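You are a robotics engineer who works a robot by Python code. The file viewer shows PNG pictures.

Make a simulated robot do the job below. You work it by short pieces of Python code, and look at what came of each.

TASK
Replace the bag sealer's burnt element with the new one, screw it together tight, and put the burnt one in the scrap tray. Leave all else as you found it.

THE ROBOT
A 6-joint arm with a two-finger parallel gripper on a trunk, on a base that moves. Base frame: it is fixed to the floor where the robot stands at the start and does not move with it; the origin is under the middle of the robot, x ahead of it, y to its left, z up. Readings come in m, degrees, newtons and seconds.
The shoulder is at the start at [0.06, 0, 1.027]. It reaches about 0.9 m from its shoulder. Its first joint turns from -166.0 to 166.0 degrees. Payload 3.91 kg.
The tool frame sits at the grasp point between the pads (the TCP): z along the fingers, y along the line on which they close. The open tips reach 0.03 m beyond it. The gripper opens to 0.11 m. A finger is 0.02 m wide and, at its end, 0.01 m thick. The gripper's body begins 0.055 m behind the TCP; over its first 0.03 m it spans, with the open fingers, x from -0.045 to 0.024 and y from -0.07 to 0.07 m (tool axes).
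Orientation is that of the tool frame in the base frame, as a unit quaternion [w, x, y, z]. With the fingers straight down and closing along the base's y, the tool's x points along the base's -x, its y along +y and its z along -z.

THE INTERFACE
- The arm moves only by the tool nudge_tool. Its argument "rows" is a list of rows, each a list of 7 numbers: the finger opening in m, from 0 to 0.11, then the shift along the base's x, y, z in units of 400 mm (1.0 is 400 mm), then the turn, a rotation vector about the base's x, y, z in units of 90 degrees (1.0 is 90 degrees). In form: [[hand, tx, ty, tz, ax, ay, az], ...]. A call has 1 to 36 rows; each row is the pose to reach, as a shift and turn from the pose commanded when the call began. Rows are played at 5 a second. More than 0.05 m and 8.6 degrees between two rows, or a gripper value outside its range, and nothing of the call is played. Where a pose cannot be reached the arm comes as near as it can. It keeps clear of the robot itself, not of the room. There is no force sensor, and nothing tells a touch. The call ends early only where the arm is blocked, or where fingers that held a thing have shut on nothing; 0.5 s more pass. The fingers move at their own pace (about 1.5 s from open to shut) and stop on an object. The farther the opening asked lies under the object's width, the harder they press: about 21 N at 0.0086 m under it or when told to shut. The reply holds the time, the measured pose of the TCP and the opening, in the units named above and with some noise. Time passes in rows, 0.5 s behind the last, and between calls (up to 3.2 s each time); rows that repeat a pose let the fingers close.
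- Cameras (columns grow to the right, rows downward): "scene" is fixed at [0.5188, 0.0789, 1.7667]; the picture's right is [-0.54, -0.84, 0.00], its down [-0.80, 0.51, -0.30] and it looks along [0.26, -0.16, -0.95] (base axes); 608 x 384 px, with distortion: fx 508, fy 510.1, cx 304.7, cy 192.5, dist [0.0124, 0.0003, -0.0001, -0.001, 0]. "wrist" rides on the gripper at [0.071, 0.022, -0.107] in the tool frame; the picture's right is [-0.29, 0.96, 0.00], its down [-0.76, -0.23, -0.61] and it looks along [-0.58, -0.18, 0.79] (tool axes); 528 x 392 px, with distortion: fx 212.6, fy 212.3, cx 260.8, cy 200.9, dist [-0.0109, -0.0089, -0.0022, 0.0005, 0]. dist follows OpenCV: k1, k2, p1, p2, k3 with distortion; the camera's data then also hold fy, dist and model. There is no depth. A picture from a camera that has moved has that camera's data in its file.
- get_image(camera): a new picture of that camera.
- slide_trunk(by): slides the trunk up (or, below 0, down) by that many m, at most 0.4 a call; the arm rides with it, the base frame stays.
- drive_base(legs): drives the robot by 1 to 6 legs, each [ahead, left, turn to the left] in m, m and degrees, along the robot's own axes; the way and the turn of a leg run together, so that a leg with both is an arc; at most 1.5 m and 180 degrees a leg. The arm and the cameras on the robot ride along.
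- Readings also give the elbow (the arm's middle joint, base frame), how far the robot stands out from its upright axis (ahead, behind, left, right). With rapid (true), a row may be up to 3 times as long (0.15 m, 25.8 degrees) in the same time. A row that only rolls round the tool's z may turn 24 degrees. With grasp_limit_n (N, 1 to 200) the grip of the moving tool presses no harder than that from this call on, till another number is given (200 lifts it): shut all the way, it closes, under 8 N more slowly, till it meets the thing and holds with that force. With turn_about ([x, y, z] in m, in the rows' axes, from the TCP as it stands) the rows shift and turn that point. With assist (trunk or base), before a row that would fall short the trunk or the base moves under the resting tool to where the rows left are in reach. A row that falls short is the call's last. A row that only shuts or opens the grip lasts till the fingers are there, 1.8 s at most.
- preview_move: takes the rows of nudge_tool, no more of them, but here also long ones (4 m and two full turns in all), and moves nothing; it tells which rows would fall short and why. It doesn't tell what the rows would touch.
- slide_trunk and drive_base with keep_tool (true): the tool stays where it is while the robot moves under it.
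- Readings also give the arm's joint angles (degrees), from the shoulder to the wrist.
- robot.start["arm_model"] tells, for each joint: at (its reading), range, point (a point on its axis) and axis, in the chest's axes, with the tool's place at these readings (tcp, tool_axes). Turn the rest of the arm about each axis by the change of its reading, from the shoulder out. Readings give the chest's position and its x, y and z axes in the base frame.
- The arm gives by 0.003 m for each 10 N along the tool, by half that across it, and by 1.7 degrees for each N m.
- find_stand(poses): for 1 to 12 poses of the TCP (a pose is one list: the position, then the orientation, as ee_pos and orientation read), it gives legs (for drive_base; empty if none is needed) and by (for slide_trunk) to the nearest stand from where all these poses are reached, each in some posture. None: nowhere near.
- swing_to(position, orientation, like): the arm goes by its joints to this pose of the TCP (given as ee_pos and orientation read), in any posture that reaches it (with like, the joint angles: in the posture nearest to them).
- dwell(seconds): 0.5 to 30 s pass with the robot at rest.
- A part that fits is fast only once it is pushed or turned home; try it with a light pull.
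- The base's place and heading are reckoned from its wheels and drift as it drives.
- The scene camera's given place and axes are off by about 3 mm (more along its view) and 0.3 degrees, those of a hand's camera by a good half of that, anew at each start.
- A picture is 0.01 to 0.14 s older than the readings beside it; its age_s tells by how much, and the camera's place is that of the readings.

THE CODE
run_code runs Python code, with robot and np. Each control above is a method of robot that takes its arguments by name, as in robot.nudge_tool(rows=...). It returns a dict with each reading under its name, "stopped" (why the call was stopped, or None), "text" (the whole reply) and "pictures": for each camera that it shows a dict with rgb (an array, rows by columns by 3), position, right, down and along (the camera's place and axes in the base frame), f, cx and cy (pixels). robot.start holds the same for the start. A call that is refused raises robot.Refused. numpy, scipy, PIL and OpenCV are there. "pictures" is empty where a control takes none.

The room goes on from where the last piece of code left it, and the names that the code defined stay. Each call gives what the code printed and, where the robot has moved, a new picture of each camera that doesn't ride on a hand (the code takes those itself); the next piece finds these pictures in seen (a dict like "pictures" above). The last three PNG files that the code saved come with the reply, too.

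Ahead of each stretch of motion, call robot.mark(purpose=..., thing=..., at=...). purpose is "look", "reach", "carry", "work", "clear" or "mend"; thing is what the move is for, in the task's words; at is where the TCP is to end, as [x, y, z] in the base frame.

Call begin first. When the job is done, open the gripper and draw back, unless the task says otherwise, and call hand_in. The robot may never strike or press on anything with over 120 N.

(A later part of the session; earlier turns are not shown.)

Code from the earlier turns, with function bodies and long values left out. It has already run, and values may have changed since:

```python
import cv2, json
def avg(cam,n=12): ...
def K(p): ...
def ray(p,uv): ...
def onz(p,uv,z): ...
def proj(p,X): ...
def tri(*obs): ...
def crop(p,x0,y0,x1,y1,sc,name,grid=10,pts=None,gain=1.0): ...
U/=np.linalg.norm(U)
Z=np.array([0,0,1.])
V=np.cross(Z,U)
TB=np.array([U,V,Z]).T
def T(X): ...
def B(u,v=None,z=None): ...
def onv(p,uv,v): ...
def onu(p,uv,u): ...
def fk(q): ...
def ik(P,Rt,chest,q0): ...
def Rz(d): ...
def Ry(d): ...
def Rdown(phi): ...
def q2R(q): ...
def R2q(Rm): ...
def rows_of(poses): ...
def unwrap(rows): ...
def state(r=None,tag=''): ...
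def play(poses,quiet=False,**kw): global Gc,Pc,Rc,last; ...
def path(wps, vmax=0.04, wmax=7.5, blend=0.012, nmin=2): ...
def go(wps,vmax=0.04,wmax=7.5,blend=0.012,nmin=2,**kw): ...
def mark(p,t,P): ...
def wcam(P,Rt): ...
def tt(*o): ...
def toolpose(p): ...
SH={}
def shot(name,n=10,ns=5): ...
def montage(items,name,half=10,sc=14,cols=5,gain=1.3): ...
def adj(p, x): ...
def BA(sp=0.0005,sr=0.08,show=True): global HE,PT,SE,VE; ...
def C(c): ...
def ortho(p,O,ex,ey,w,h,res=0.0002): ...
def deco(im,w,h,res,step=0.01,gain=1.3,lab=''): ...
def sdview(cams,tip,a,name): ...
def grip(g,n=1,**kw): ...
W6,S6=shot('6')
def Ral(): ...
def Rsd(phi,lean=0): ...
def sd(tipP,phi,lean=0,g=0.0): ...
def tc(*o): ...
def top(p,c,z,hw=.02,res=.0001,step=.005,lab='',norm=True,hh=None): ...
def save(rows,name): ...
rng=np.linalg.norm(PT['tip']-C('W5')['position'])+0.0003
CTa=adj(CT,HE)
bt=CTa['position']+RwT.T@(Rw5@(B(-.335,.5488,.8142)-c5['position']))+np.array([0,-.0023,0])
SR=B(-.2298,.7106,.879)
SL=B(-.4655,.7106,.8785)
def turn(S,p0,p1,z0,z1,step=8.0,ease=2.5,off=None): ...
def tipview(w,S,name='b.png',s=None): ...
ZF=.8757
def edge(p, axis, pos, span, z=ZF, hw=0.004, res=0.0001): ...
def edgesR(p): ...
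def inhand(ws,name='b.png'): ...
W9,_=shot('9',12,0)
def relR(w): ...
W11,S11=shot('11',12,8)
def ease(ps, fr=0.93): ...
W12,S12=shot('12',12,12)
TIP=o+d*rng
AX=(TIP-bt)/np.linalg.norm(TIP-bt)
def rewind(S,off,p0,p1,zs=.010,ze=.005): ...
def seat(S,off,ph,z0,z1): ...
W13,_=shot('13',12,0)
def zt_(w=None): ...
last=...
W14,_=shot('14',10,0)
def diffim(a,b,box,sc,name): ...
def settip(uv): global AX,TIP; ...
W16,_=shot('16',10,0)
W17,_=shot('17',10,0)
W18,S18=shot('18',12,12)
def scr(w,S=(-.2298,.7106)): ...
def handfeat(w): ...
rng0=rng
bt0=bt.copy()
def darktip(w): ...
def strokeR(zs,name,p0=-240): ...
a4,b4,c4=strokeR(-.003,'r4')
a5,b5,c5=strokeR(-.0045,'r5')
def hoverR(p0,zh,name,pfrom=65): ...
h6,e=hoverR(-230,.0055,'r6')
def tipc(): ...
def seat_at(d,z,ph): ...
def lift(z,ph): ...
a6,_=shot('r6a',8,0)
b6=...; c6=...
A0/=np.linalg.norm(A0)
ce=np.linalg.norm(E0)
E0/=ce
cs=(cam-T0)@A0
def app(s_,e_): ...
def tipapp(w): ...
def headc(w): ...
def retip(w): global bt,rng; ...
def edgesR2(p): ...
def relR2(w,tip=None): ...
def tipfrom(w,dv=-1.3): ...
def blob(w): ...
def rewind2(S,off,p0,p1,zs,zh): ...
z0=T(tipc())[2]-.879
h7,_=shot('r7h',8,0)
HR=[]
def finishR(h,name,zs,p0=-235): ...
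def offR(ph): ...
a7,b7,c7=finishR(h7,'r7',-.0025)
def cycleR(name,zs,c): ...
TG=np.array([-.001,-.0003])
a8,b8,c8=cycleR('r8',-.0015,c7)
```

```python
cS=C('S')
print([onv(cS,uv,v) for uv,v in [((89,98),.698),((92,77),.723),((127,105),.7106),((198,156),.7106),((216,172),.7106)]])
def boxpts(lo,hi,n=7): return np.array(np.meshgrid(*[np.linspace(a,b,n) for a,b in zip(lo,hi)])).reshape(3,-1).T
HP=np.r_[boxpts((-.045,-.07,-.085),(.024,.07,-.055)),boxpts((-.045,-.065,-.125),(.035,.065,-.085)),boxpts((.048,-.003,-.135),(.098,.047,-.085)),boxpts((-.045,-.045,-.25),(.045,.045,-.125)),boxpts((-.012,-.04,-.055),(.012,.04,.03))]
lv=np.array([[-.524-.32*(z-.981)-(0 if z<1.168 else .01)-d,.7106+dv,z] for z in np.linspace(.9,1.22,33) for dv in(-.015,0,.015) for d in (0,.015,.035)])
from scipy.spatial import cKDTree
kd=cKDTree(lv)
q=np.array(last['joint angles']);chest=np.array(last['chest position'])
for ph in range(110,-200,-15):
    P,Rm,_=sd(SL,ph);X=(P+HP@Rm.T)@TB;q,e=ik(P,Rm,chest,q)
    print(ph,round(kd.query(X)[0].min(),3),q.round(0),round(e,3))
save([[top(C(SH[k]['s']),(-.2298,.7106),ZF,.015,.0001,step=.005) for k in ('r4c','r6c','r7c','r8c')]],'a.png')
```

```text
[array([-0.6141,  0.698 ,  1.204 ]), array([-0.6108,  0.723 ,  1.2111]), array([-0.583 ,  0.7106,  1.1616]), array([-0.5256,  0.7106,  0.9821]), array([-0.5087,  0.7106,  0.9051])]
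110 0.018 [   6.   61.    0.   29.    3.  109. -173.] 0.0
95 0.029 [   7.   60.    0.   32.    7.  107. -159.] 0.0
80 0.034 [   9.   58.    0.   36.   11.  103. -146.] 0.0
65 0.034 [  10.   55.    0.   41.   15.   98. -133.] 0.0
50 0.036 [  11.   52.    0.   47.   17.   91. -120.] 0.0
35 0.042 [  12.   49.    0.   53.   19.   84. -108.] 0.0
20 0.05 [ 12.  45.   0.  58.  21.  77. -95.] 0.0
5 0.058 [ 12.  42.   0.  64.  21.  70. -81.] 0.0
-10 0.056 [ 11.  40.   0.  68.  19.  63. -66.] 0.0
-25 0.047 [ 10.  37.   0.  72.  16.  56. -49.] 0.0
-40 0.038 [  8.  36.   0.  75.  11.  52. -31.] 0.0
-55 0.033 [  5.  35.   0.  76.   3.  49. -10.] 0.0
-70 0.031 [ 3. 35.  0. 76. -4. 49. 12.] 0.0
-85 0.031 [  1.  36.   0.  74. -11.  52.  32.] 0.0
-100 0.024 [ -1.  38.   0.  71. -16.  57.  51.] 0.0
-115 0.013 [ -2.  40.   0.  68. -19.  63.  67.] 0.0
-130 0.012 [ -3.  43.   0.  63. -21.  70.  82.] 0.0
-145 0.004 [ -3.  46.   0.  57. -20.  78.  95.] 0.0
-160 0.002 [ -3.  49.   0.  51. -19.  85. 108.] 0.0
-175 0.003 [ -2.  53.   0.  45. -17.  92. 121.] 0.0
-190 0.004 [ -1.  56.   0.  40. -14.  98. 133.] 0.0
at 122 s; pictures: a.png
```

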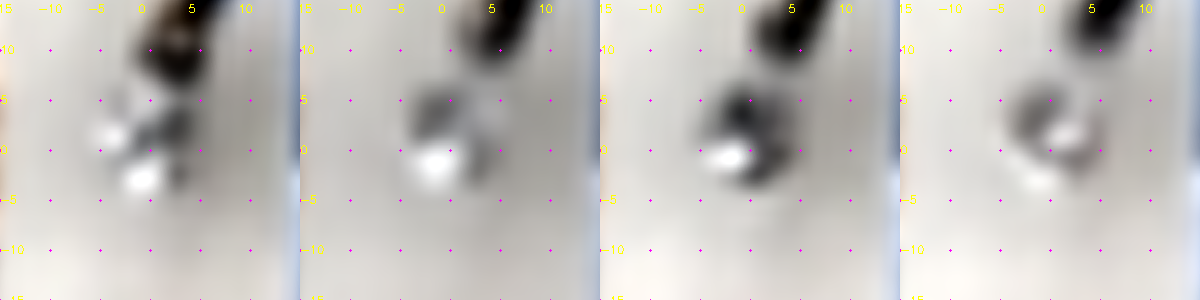

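```python
def creep(w): return (handfeat(w)[0]+181.4)/1.08/1000
def retip(w,uv=None):
    global rng,bt,TIP,AX
    cr=creep(w);rng=rng0+cr*.72;bt=bt0+A0*cr*.78+E0*cr*.35
    uv=darktip(w)+np.array([-.25,-2.4]) if uv is None else np.array(uv);o,d=ray(CTa,uv)
    TIP=o+d*rng;AX=(TIP-bt)/np.linalg.norm(TIP-bt);print('creep',round(cr*1000,1),'uv',uv.round(1),'TIP',TIP)
def tipfrom(w,dv=-1.3):
    o,d=ray(CTa,darktip(w)+np.array([-.15,dv]));return o+d*(rng0+creep(w)*.72)
retip(c8)
def travel(t1,p0,p1,arc=.012,n=16):
    t0=tipc();w=np.minimum(1,np.minimum(np.arange(n)+1,n-np.arange(n)-.7)/4);f=np.cumsum(w)/w.sum()
    return [sd(t0+(t1-t0)*a+Z*arc*np.sin(np.pi*a)**.7*(a<.9999),p0+(p1-p0)*a) for a in np.clip(f,0,1)]
ps=travel(SL+Z*.007,65,-105)
mark('carry','screwdriver to the left screw',ps[-1][0])
play(ps,rapid=True)
l0,ls0=shot('l0',14,8);print(zt_(l0))
crop(l0,0,0,528,300,3,'a.png',grid=20);tipview(l0,SL,'b.png')
def side(p,S,hw=.012,res=.00005,lab=''):
    d=S-p['position'];d[2]=0;d/=np.linalg.norm(d);ex=np.cross(d,Z);O=S.copy();O[2]=ZF
    im=ortho(p,O,ex,Z,(-hw,hw),(-hw,hw*1.5),res);lo,hi=np.percentile(im,.2),np.percentile(im,99.8)
    return deco((im-lo)/(hi-lo+1e-6)*255,(-hw,hw),(-hw,hw*1.5),res,.004,1,lab)
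save([[side(C(l0),SR,lab='R now'),side(C('W4'),SR,lab='R tight'),side(C('W2'),SL,lab='L tight')]],'c.png')
```

```text
creep 5.8 uv [245.   62.4] TIP [ 0.0563 -0.0009  0.1749]
 t 125.5 tcp [-0.4707  0.7044  1.0691] err mm [-2.3 -0.   0. ] rot [-0.14 -0.15  0.19] g 0.033 q [-1.4, 38.0, 0.0, 69.3, -17.3, 60.6, 55.7] chest 1.0874 
l0 cam-tcp [-0.4704  0.7044  1.0693] err [-2.12 -0.03  0.21] rot [-0.16 -0.2   0.13]
[6.5 6.7 8.5]
tip-screw mm [-1.5  -0.52  7.2 ]
at 125 s; pictures: scene, a.png, b.png, c.png
```

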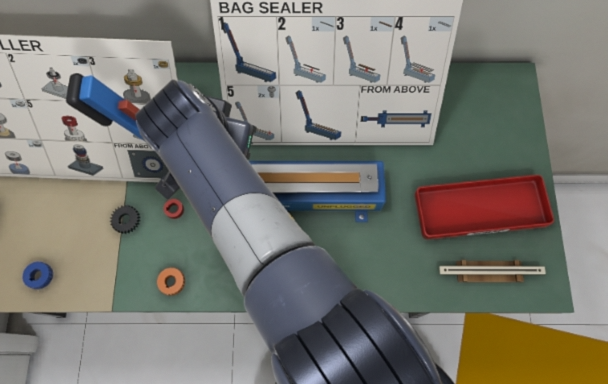

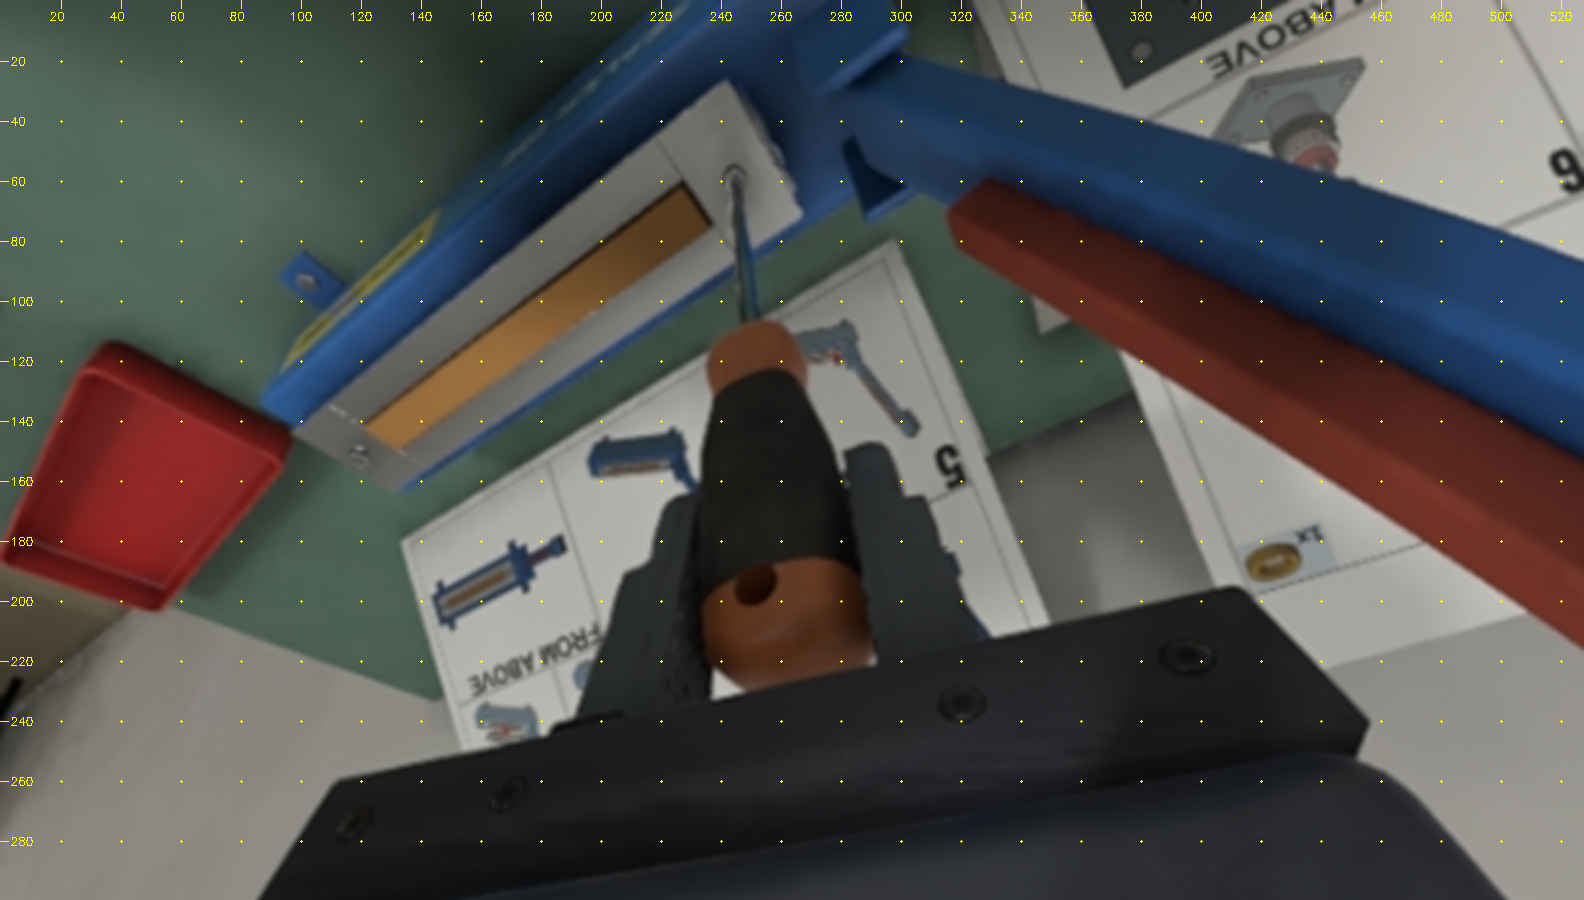

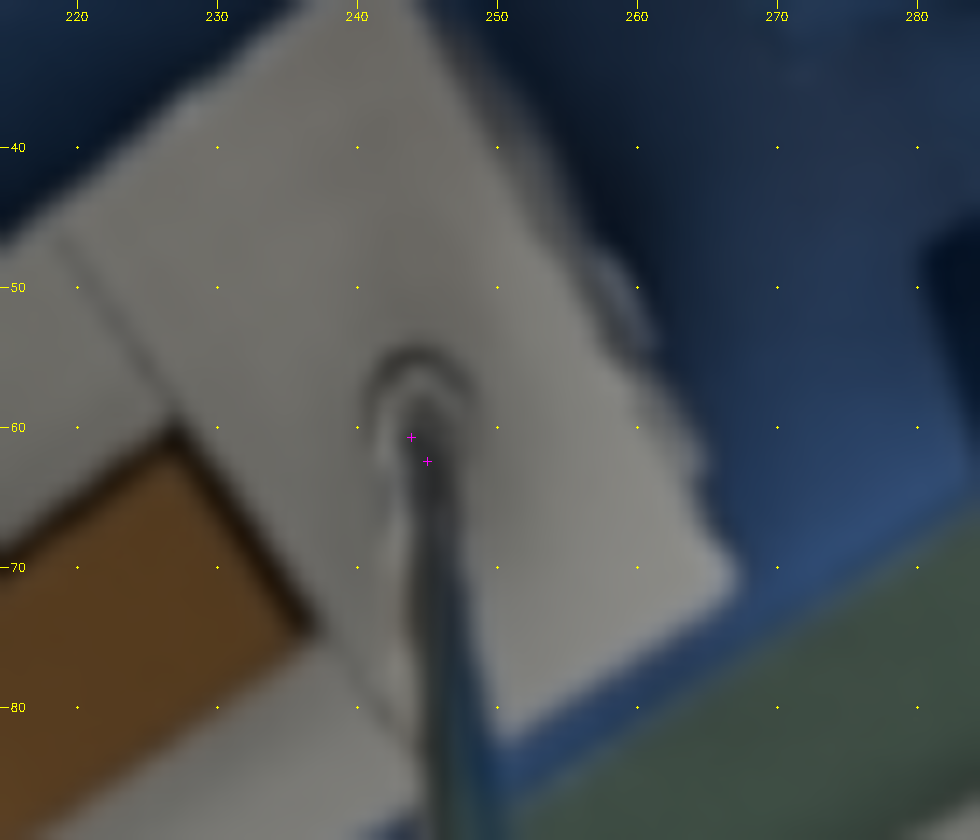

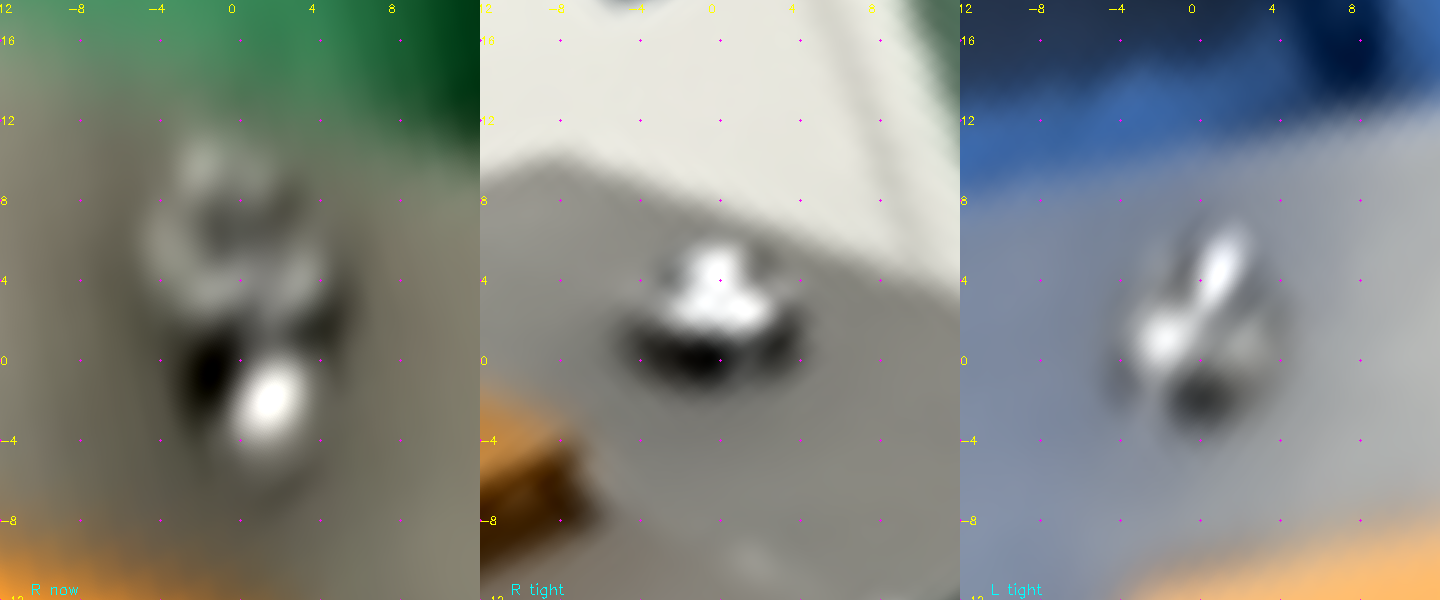

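```python
def edgesL(p): return np.array([edge(p,0,-.4816,(.6848,.688)),edge(p,0,-.4816,(.7325,.736)),edge(p,1,.6835,(-.447,-.425)),edge(p,1,.7375,(-.447,-.425))])
def relL(w,tip=None):
    e=edgesL(C(w));P,Rt=toolpose(w);tp=T(P+Rt@(TIP if tip is None else tip)-SL)
    sh=np.array([e[:2].mean()+.4816,e[2:].mean()-.7105,0]);print('  edges',e,'tip-screw',((tp-sh)*1000).round(1));return tp-sh
def scl(w):
    c=C(w);e=edgesL(c);im=ortho(c,B(e[:2].mean()+.4816-.4655,e[2:].mean(),ZF),U,V,(-.008,.008),(-.008,.008),.00004)
    return deco(im,(-.008,.008),(-.008,.008),.00004,.002,230/np.percentile(im,98))
relL(l0)
mark('work','left screw',sd(SL,100)[0])
seat_at(B(0,-.0002,0),-.0045,-105)
la,_=shot('l1a',8,0);z=zt_(la);print(z);relL(la);tipview(la,SL,'c.png')
assert z.mean()<0
def offL(ph): return B(np.interp(ph,[-105,-35,60,100],[0,-.0008,-.0015,-.001]),np.interp(ph,[-105,-35,60,100],[-.0003,0,-.0012,-.0015]),0)
play(ease(turn(SL,-105,100,-.004,-.0036,step=9.4,off=offL),.8),rapid=True)
lb,_=shot('l1b',10,0);print('end z',zt_(lb));relL(lb)
lift(.012,100);lc,sc=shot('l1c',10,6);print(zt_(lc));relL(lc)
save([[scl(w) for w in (l0,la,lb,lc)]],'a.png');crop(lc,0,0,528,300,3,'b.png',grid=20)
```

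```text
edges [-0.482  -0.4823  0.6831  0.7373] tip-screw [-1.  -0.2  7.2]
l1a cam-tcp [-0.4683  0.7033  1.0601] err [ 0.03 -0.9   2.03] rot [ 0.37 -0.03  0.28]
[-2.8 -2.4 -1.1]
  edges [-0.4803 -0.4801  0.6825  0.737 ] tip-screw [-1.4  0.8 -1.9]
tip-screw mm [ 0.09  0.08 -1.93]
 t 131.8 tcp [-0.4666  0.7171  1.0611] err mm [0.  1.2 2.6] rot [ 0.02 -0.16 -0.08] g 0.033 q [6.8, 60.1, 0.0, 31.6, 5.6, 107.3, -163.4] chest 1.0874 
l1b cam-tcp [-0.4689  0.7175  1.0603] err [-2.3   1.59  1.81] rot [ 0.04 -0.19 -0.14]
end z [-1.5 -2.3 -1. ]
  edges [-0.484  -0.4844  0.6828  0.7378] tip-screw [-0.1  0.4 -1.8]
l1c cam-tcp [-0.468   0.7163  1.0751] err [-1.4   0.37  0.47] rot [-0.05 -0.22 -0.24]
[12.8 12.5 13.7]
  edges [-0.4832 -0.4832  0.6814  0.7362] tip-screw [-0.1  0.4 13. ]
at 133 s; pictures: scene, c.png, a.png, b.png
```

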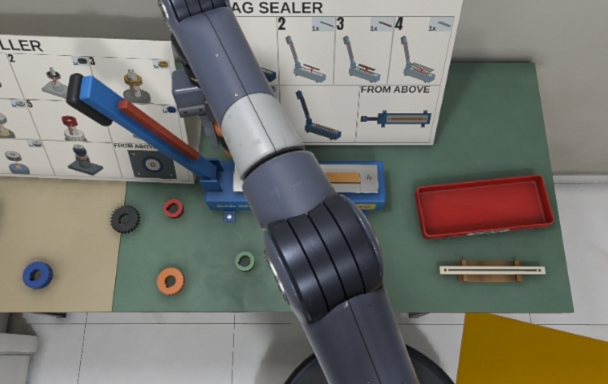

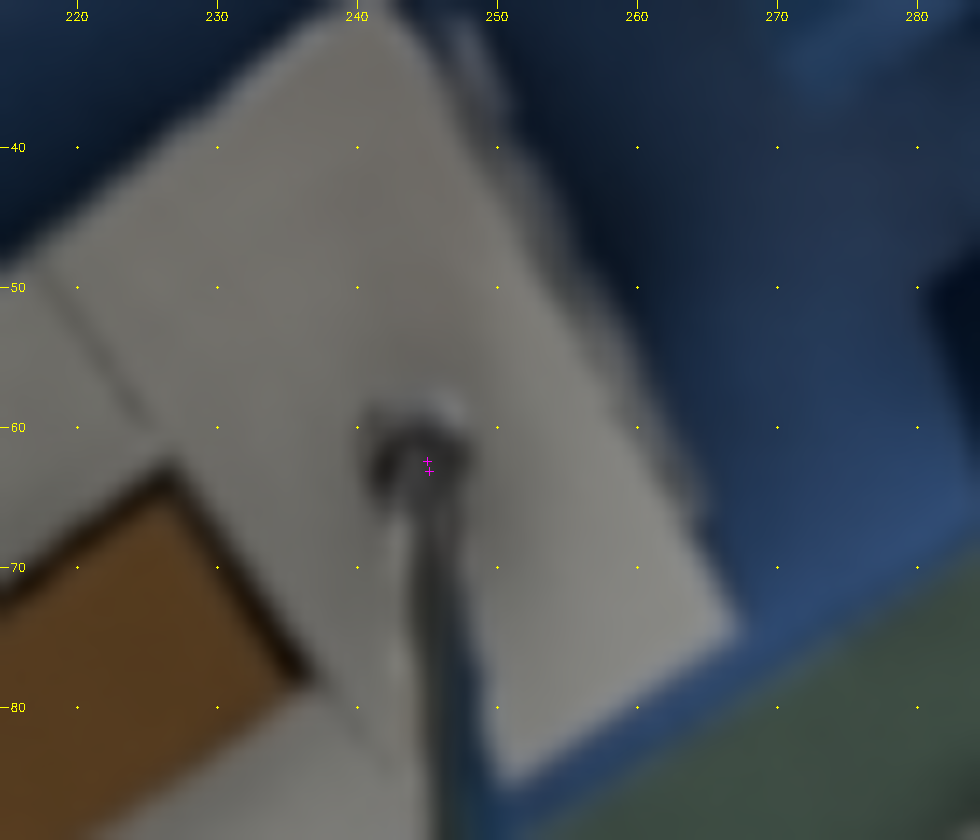

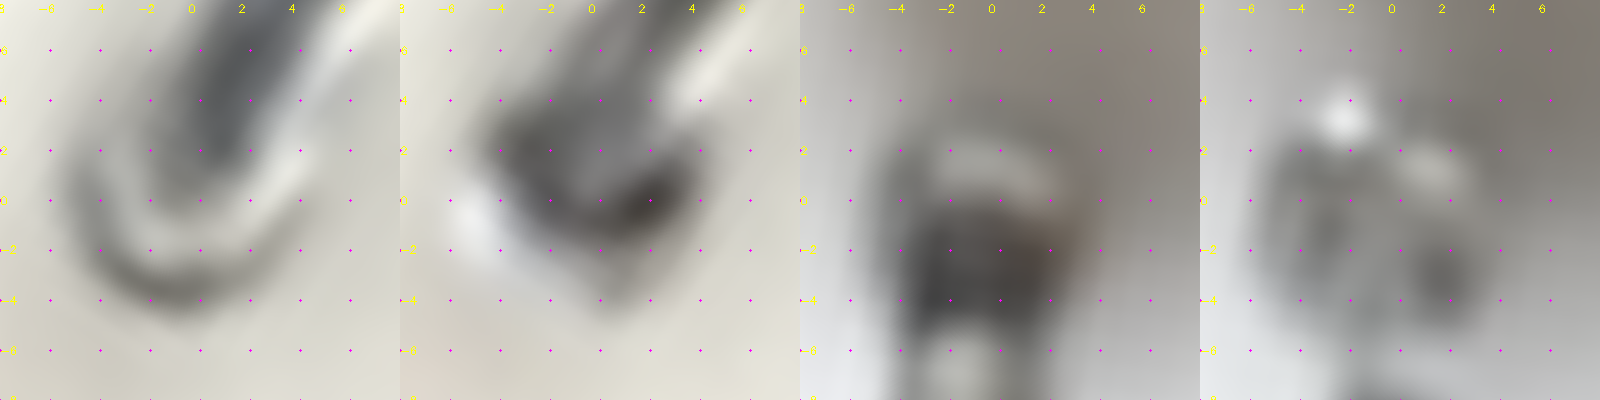

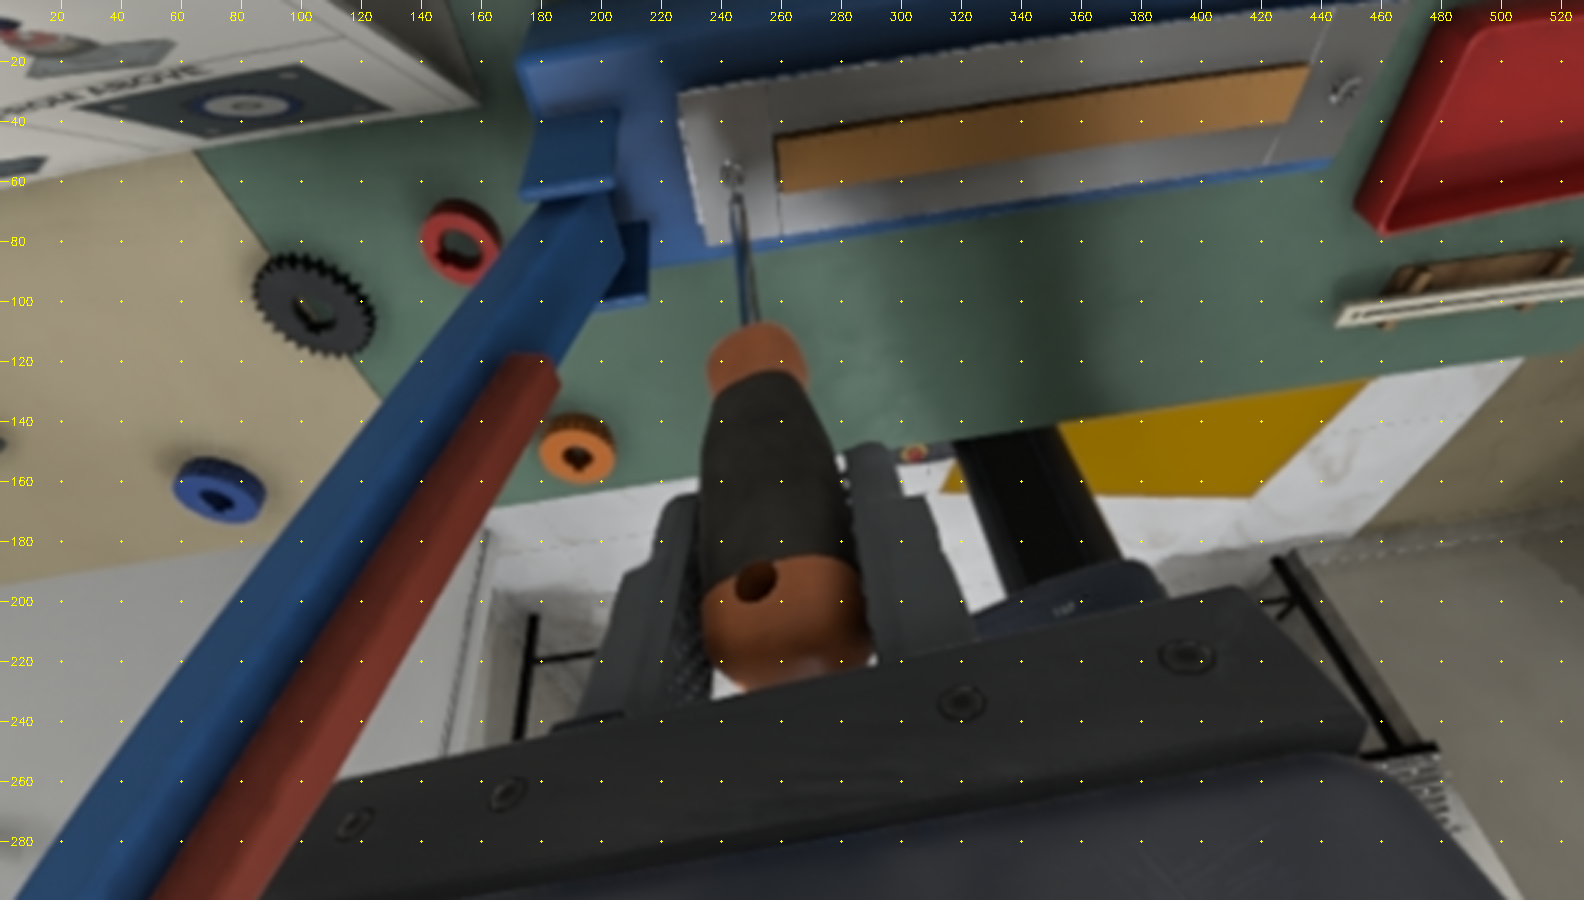

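```python
def back(S,off,p0,p1,zh,zt=None):
    t0=tipc();z0=(t0-S)[2];zt=zh+.002 if zt is None else zt
    ps=[sd(t0+Z*(zt-z0)*a,p0) for a in (.35,.8)]
    return ps+rewind2(S,off,p0,p1,zt,zh)
def collar(w):
    im=w['rgb'][98:135,228:276];ch=(im[...,0]-im[...,2])/(im.sum(2)+1);m=np.clip((ch-.12)/.1,0,1)*(im[...,0]>45);ys,xs=np.mgrid[98:135,228:276]
    return (np.array([(m*xs).sum(),(m*ys).sum()])/m.sum()).round(2)
print([collar(w) for w in (W12,W18,c4,c5,c6,c7,c8,l0,lc)])
TGL=np.array([-.0012,.0003]);HL=[]
def cycleL(name,zexp):
    # zexp: seated height expected (m over 0.879)
    ps=back(SL,offL,100,-105,zexp+.0075);play(ps,rapid=True,quiet=True)
    h,_=shot(name+'h',8,0);retip(h,(245,62.4));e=relL(h);d=TGL-e[:2];assert np.linalg.norm(d)<.0035
    seat_at(B(d[0],d[1],0),zexp-.003,-105)
    a,_=shot(name+'a',6,0);z=zt_(a);print('  seated z',z);relL(a);tipview(a,SL,'c.png')
    assert z.mean()<zexp*1000+1.8,'not seated'
    play(ease(turn(SL,-105,100,zexp-.0025,zexp-.0021,step=9.4,off=offL),.8),rapid=True,quiet=True)
    b,_=shot(name+'b',8,0);z2=zt_(b);print('  end z',z2,'collar',collar(b));relL(b);HL.append((h,a,b,z.mean(),z2.mean()))
for i,ze in ((2,-.0015),(3,-.0011),(4,-.0007)): cycleL('l%d'%i,ze)
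save([[scl(w) for w in h[:3]] for h in HL[-3:]],'a.png');inhand([c8,HL[-1][0]])
```

```text
[array([254.08, 123.03]), array([253.14, 121.8 ]), array([252.53, 121.44]), array([252.07, 120.26]), array([251.77, 119.82]), array([251.54, 119.09]), array([251.41, 118.44]), array([250.63, 117.74]), array([251.04, 118.6 ])]
l2h cam-tcp [-0.4687  0.7042  1.0698] err [-0.35  0.11  1.68] rot [-0.12 -0.09 -0.18]
creep 6.5 uv [245.   62.4] TIP [ 0.0563 -0.0009  0.1754]
  edges [-0.4817 -0.4812  0.6845  0.739 ] tip-screw [-0.1 -1.7  7.2]
l2a cam-tcp [-0.4697  0.7058  1.0618] err [-0.44 -0.65  3.26] rot [-0.17 -0.11 -0.14]
  seated z [-1.9 -1.3 -1.5]
  edges [-0.4811 -0.4807  0.6845  0.7392] tip-screw [-1.8 -0.7 -0.8]
tip-screw mm [-1.07  0.64 -0.76]
l2b cam-tcp [-0.468   0.7164  1.0598] err [-1.45  0.68  0.82] rot [ 0.28 -0.12 -0.12]
  end z [-2.8 -3.3 -1.9] collar [251.01 118.06]
  edges [-0.4833 -0.4836  0.6831  0.7379] tip-screw [-0.2  0.1 -2.8]
l3h cam-tcp [-0.4685  0.7039  1.0713] err [-0.23 -0.35  2.3 ] rot [-0.14 -0.11 -0.03]
creep 6.9 uv [245.   62.4] TIP [ 0.0563 -0.0009  0.1756]
  edges [-0.4801 -0.4798  0.6839  0.7386] tip-screw [-1.5 -1.8  8.4]
l3a cam-tcp [-0.4685  0.7067  1.0618] err [-0.68  0.13  2.57] rot [-0.21  0.06  0.13]
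  seated z [-0.3 -1.6 -0.5]
  edges [-0.4814 -0.4807  0.6848  0.7394] tip-screw [-1.1 -0.3 -1.1]
tip-screw mm [-0.54  1.33 -1.05]
l3b cam-tcp [-0.4662  0.7173  1.0612] err [0.41 1.65 1.56] rot [-0.16 -0.04  0.06]
  end z [-2.3 -2.1 -0.8] collar [250.93 117.48]
  edges [-0.4817 -0.4819  0.6825  0.7374] tip-screw [-0.2  0.2 -1.6]
l4h cam-tcp [-0.4692  0.7043  1.0711] err [-1.07 -0.04  1.52] rot [ 0.02 -0.14 -0.01]
creep 7.1 uv [245.   62.4] TIP [ 0.0562 -0.0009  0.1758]
  edges [-0.481  -0.4811  0.6842  0.7388] tip-screw [-1.1 -1.2  8.1]
l4a cam-tcp [-0.4689  0.7055  1.0599] err [-0.73 -0.46  0.08] rot [0.   0.13 0.05]
  seated z [-2.9 -3.6 -1.7]
  edges [-0.4815 -0.4812  0.6842  0.7384] tip-screw [-1.5  0.  -3.1]
tip-screw mm [-1.19  0.83 -3.12]
l4b cam-tcp [-0.4676  0.7151  1.0615] err [-0.96 -0.4   1.32] rot [ 0.19 -0.36 -0.24]
  end z [-1.1 -2.  -0.7] collar [250.77 117.08]
  edges [-0.4827 -0.4827  0.6825  0.7372] tip-screw [ 0.3 -0.7 -1.5]
at 161 s; pictures: scene, c.png, a.png, b.png
```

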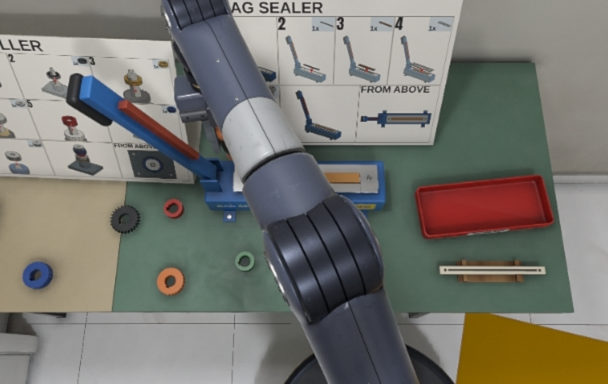

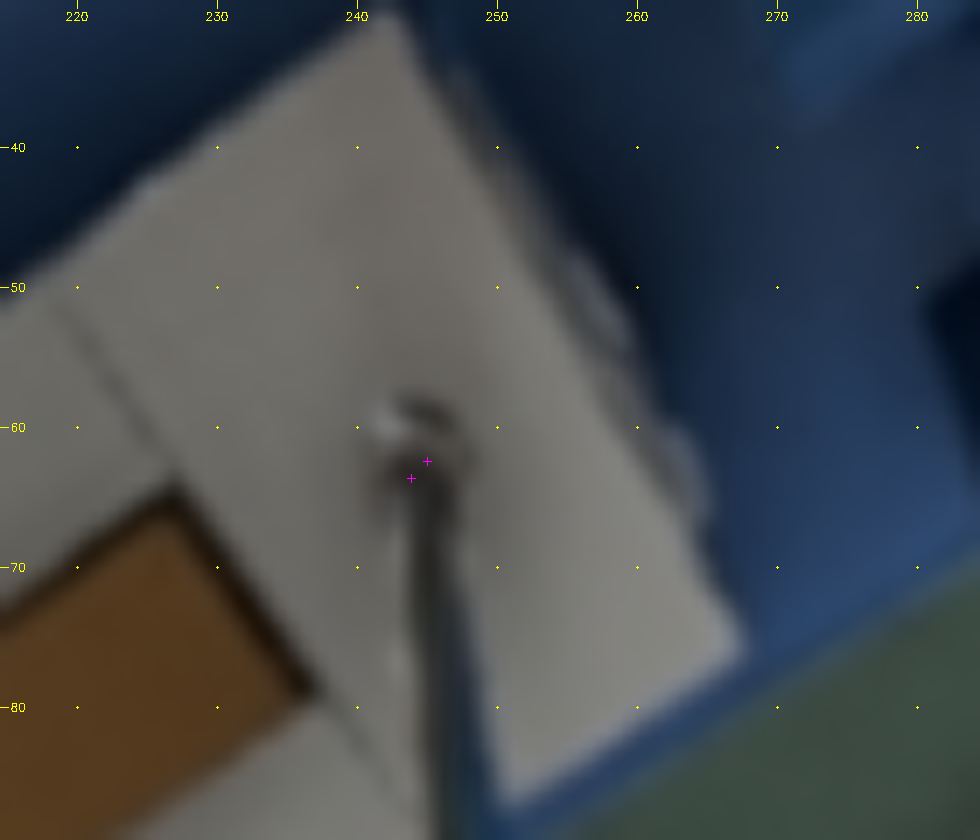

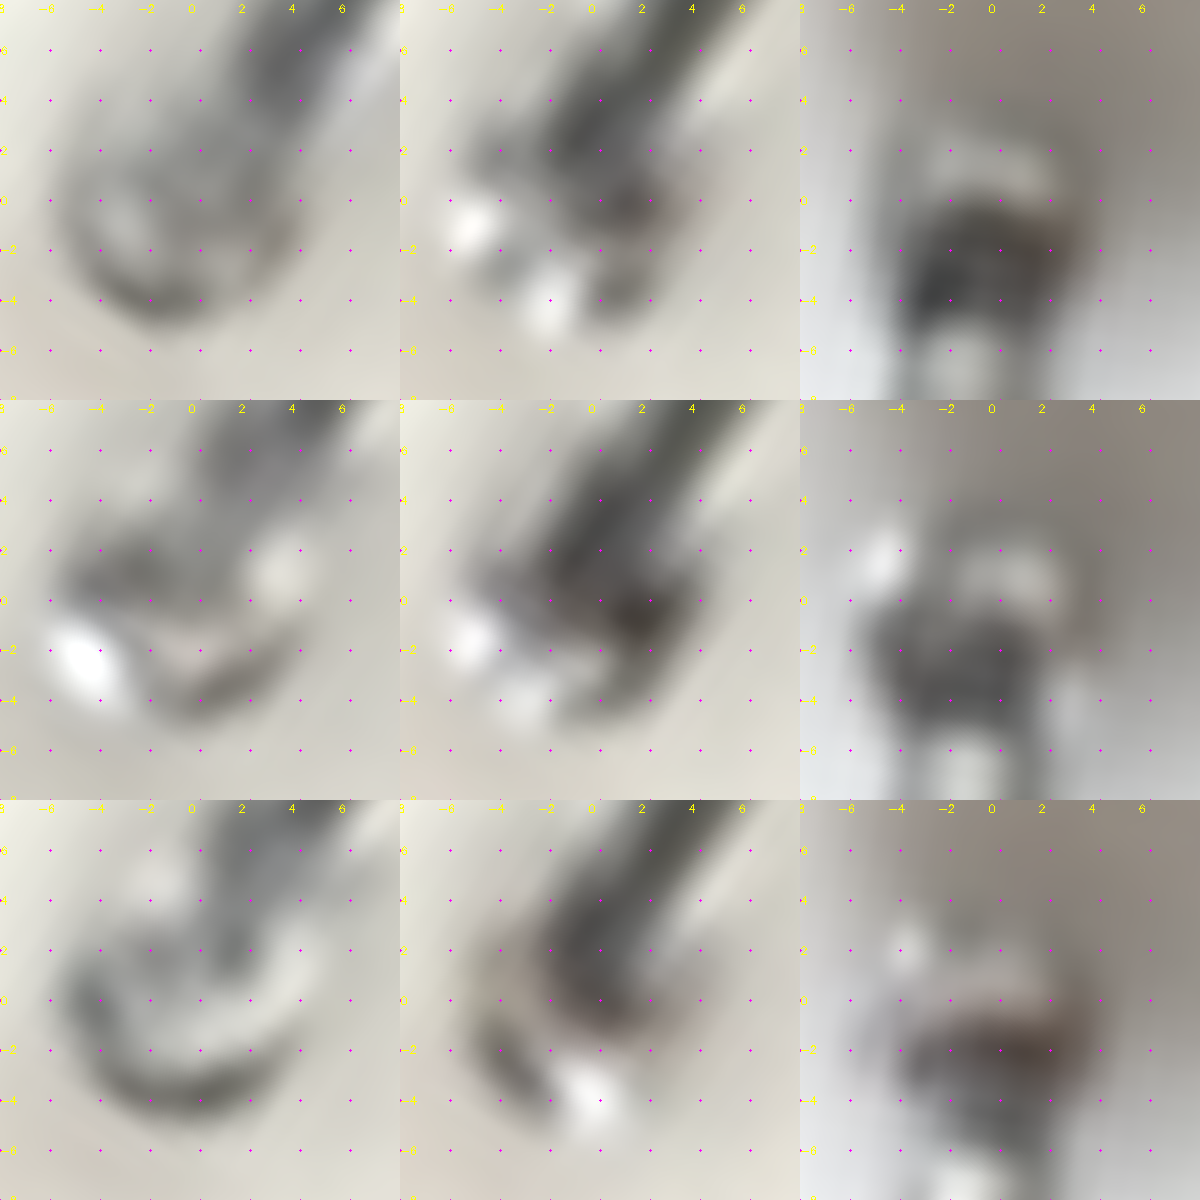

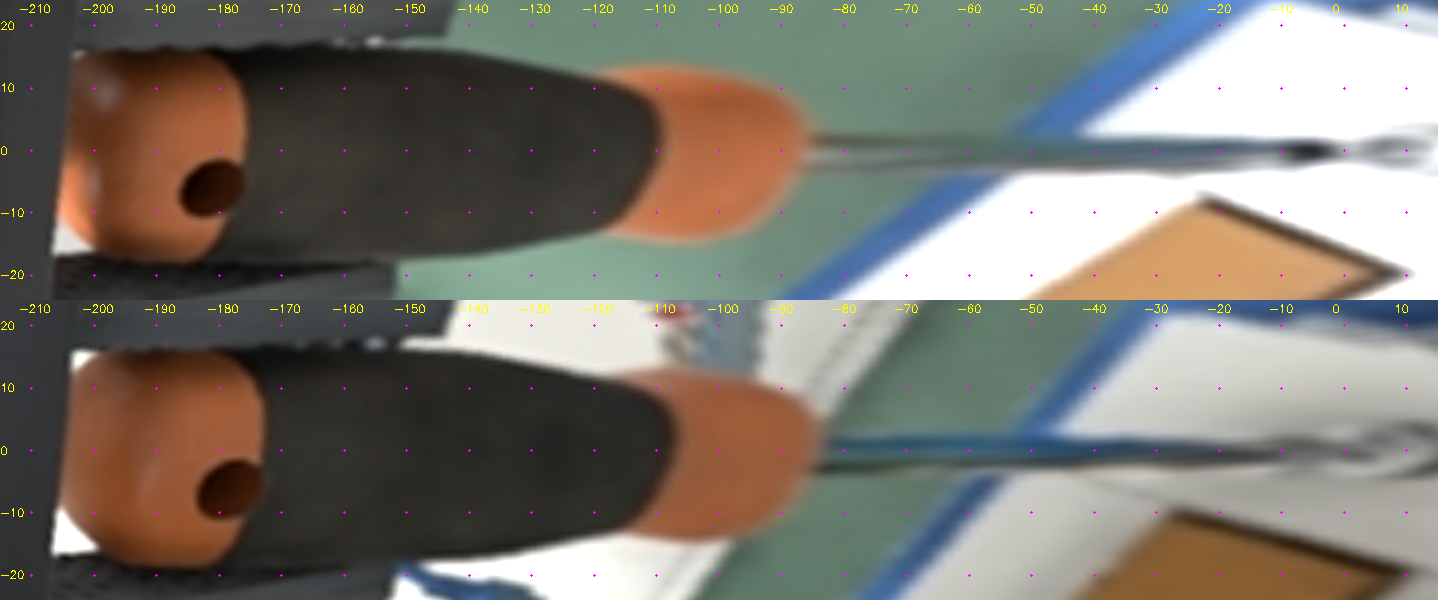

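```python
def holepx(w):
    im=w['rgb'][165:220,235:275];r=im[...,0];ch=(im[...,0]-im[...,2])/(im.sum(2)+1)
    cap=np.percentile(r[ch>.25],75)
    m=np.clip((0.68*cap-r)/(.12*cap),0,1)*np.clip((ch-.22)/.08,0,1)
    m=cv2.resize(m.astype(np.float32),None,fx=4,fy=4);mo=cv2.morphologyEx(m,cv2.MORPH_OPEN,cv2.getStructuringElement(cv2.MORPH_ELLIPSE,(25,25)))
    i=np.unravel_index(np.argmax(cv2.GaussianBlur(mo,(0,0),10)),m.shape);ys,xs=np.mgrid[:m.shape[0],:m.shape[1]];mo=mo*(np.hypot(ys-i[0],xs-i[1])<36)
    return np.array([(mo*xs).sum(),(mo*ys).sum()])/mo.sum()/4-.375+[235,165]
def sapp(uv):
    o,d=ray(CTa,uv);t=-ce/(d@E0);return (cs+t*(d@A0))*1000
H0=sapp(holepx(W6))
def creep(w): return (sapp(holepx(w))-H0)/1.08/1000
for k in ('6','9','11','14','17','r4b','r6b','r7b','r8a','r8b','l1a','l1b','l2a','l2b','l3a','l3b','l4a','l4b'):
    h=SH[k];sv=last;last=h['r'];z=zt_(h['w']).mean();last=sv;cr=creep(h['w'])*1000
    print(k,holepx(h['w']).round(1),'creep',round(cr,1),'z(cur TIP)',round(z,1),[round(z+(7.1*.72-cr*f)*.93,1) for f in (.4,.72,1)])
def sideF(w,S,lab):
    # side view, with the camera shifted so that the frame's near end sits where it should
    c=C(w);return side(c,S,lab=lab)
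save([[sideF(w,SR,'R') for w in (l0,HL[-1][0],HL[-1][1])],[sideF(w,SR,'R') for w in (lb,HL[-2][2],HL[-1][2])]],'a.png')
save([[top(C(w),(-.348,.7106),ZF,.15,.0002,step=.01,hh=.035)] for w in (l0,HL[-1][1],lc,HL[-1][2])],'b.png')
```

```text
6 [252.9 203.5] creep 0.0 z(cur TIP) -75.0 [np.float64(-70.2), np.float64(-70.2), np.float64(-70.2)]
9 [252.7 203.2] creep 0.2 z(cur TIP) -5.8 [np.float64(-1.1), np.float64(-1.1), np.float64(-1.2)]
11 [252.8 202.6] creep 0.7 z(cur TIP) -6.2 [np.float64(-1.7), np.float64(-1.9), np.float64(-2.1)]
14 [252.7 201.6] creep 1.4 z(cur TIP) -4.8 [np.float64(-0.6), np.float64(-1.0), np.float64(-1.3)]
17 [252.6 200.7] creep 2.0 z(cur TIP) -3.8 [np.float64(0.2), np.float64(-0.3), np.float64(-0.9)]
r4b [252.3 199.3] creep 3.0 z(cur TIP) -3.0 [np.float64(0.6), np.float64(-0.3), np.float64(-1.0)]
r6b [252.1 197.2] creep 4.5 z(cur TIP) -1.1 [np.float64(2.0), np.float64(0.7), np.float64(-0.5)]
r7b [251.9 196. ] creep 5.4 z(cur TIP) -0.4 [np.float64(2.4), np.float64(0.8), np.float64(-0.6)]
r8a [251.7 195.5] creep 5.7 z(cur TIP) 0.7 [np.float64(3.3), np.float64(1.6), np.float64(0.1)]
r8b [251.7 194.9] creep 6.2 z(cur TIP) -0.8 [np.float64(1.6), np.float64(-0.2), np.float64(-1.8)]
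l1a [251.5 194.5] creep 6.5 z(cur TIP) -3.0 [np.float64(-0.7), np.float64(-2.6), np.float64(-4.3)]
l1b [251.5 193.5] creep 7.2 z(cur TIP) -2.5 [np.float64(-0.4), np.float64(-2.6), np.float64(-4.5)]
l2a [251.4 193.2] creep 7.5 z(cur TIP) -2.0 [np.float64(-0.0), np.float64(-2.2), np.float64(-4.2)]
l2b [251.3 192.6] creep 7.9 z(cur TIP) -3.1 [np.float64(-1.3), np.float64(-3.6), np.float64(-5.7)]
l3a [251.2 192.3] creep 8.2 z(cur TIP) -1.0 [np.float64(0.8), np.float64(-1.7), np.float64(-3.8)]
l3b [251.1 191.8] creep 8.6 z(cur TIP) -1.9 [np.float64(-0.3), np.float64(-2.9), np.float64(-5.1)]
l4a [251.  191.4] creep 8.9 z(cur TIP) -2.7 [np.float64(-1.3), np.float64(-3.9), np.float64(-6.2)]
l4b [250.9 190.9] creep 9.2 z(cur TIP) -1.3 [np.float64(0.1), np.float64(-2.7), np.float64(-5.1)]
at 161 s; pictures: a.png, b.png
```

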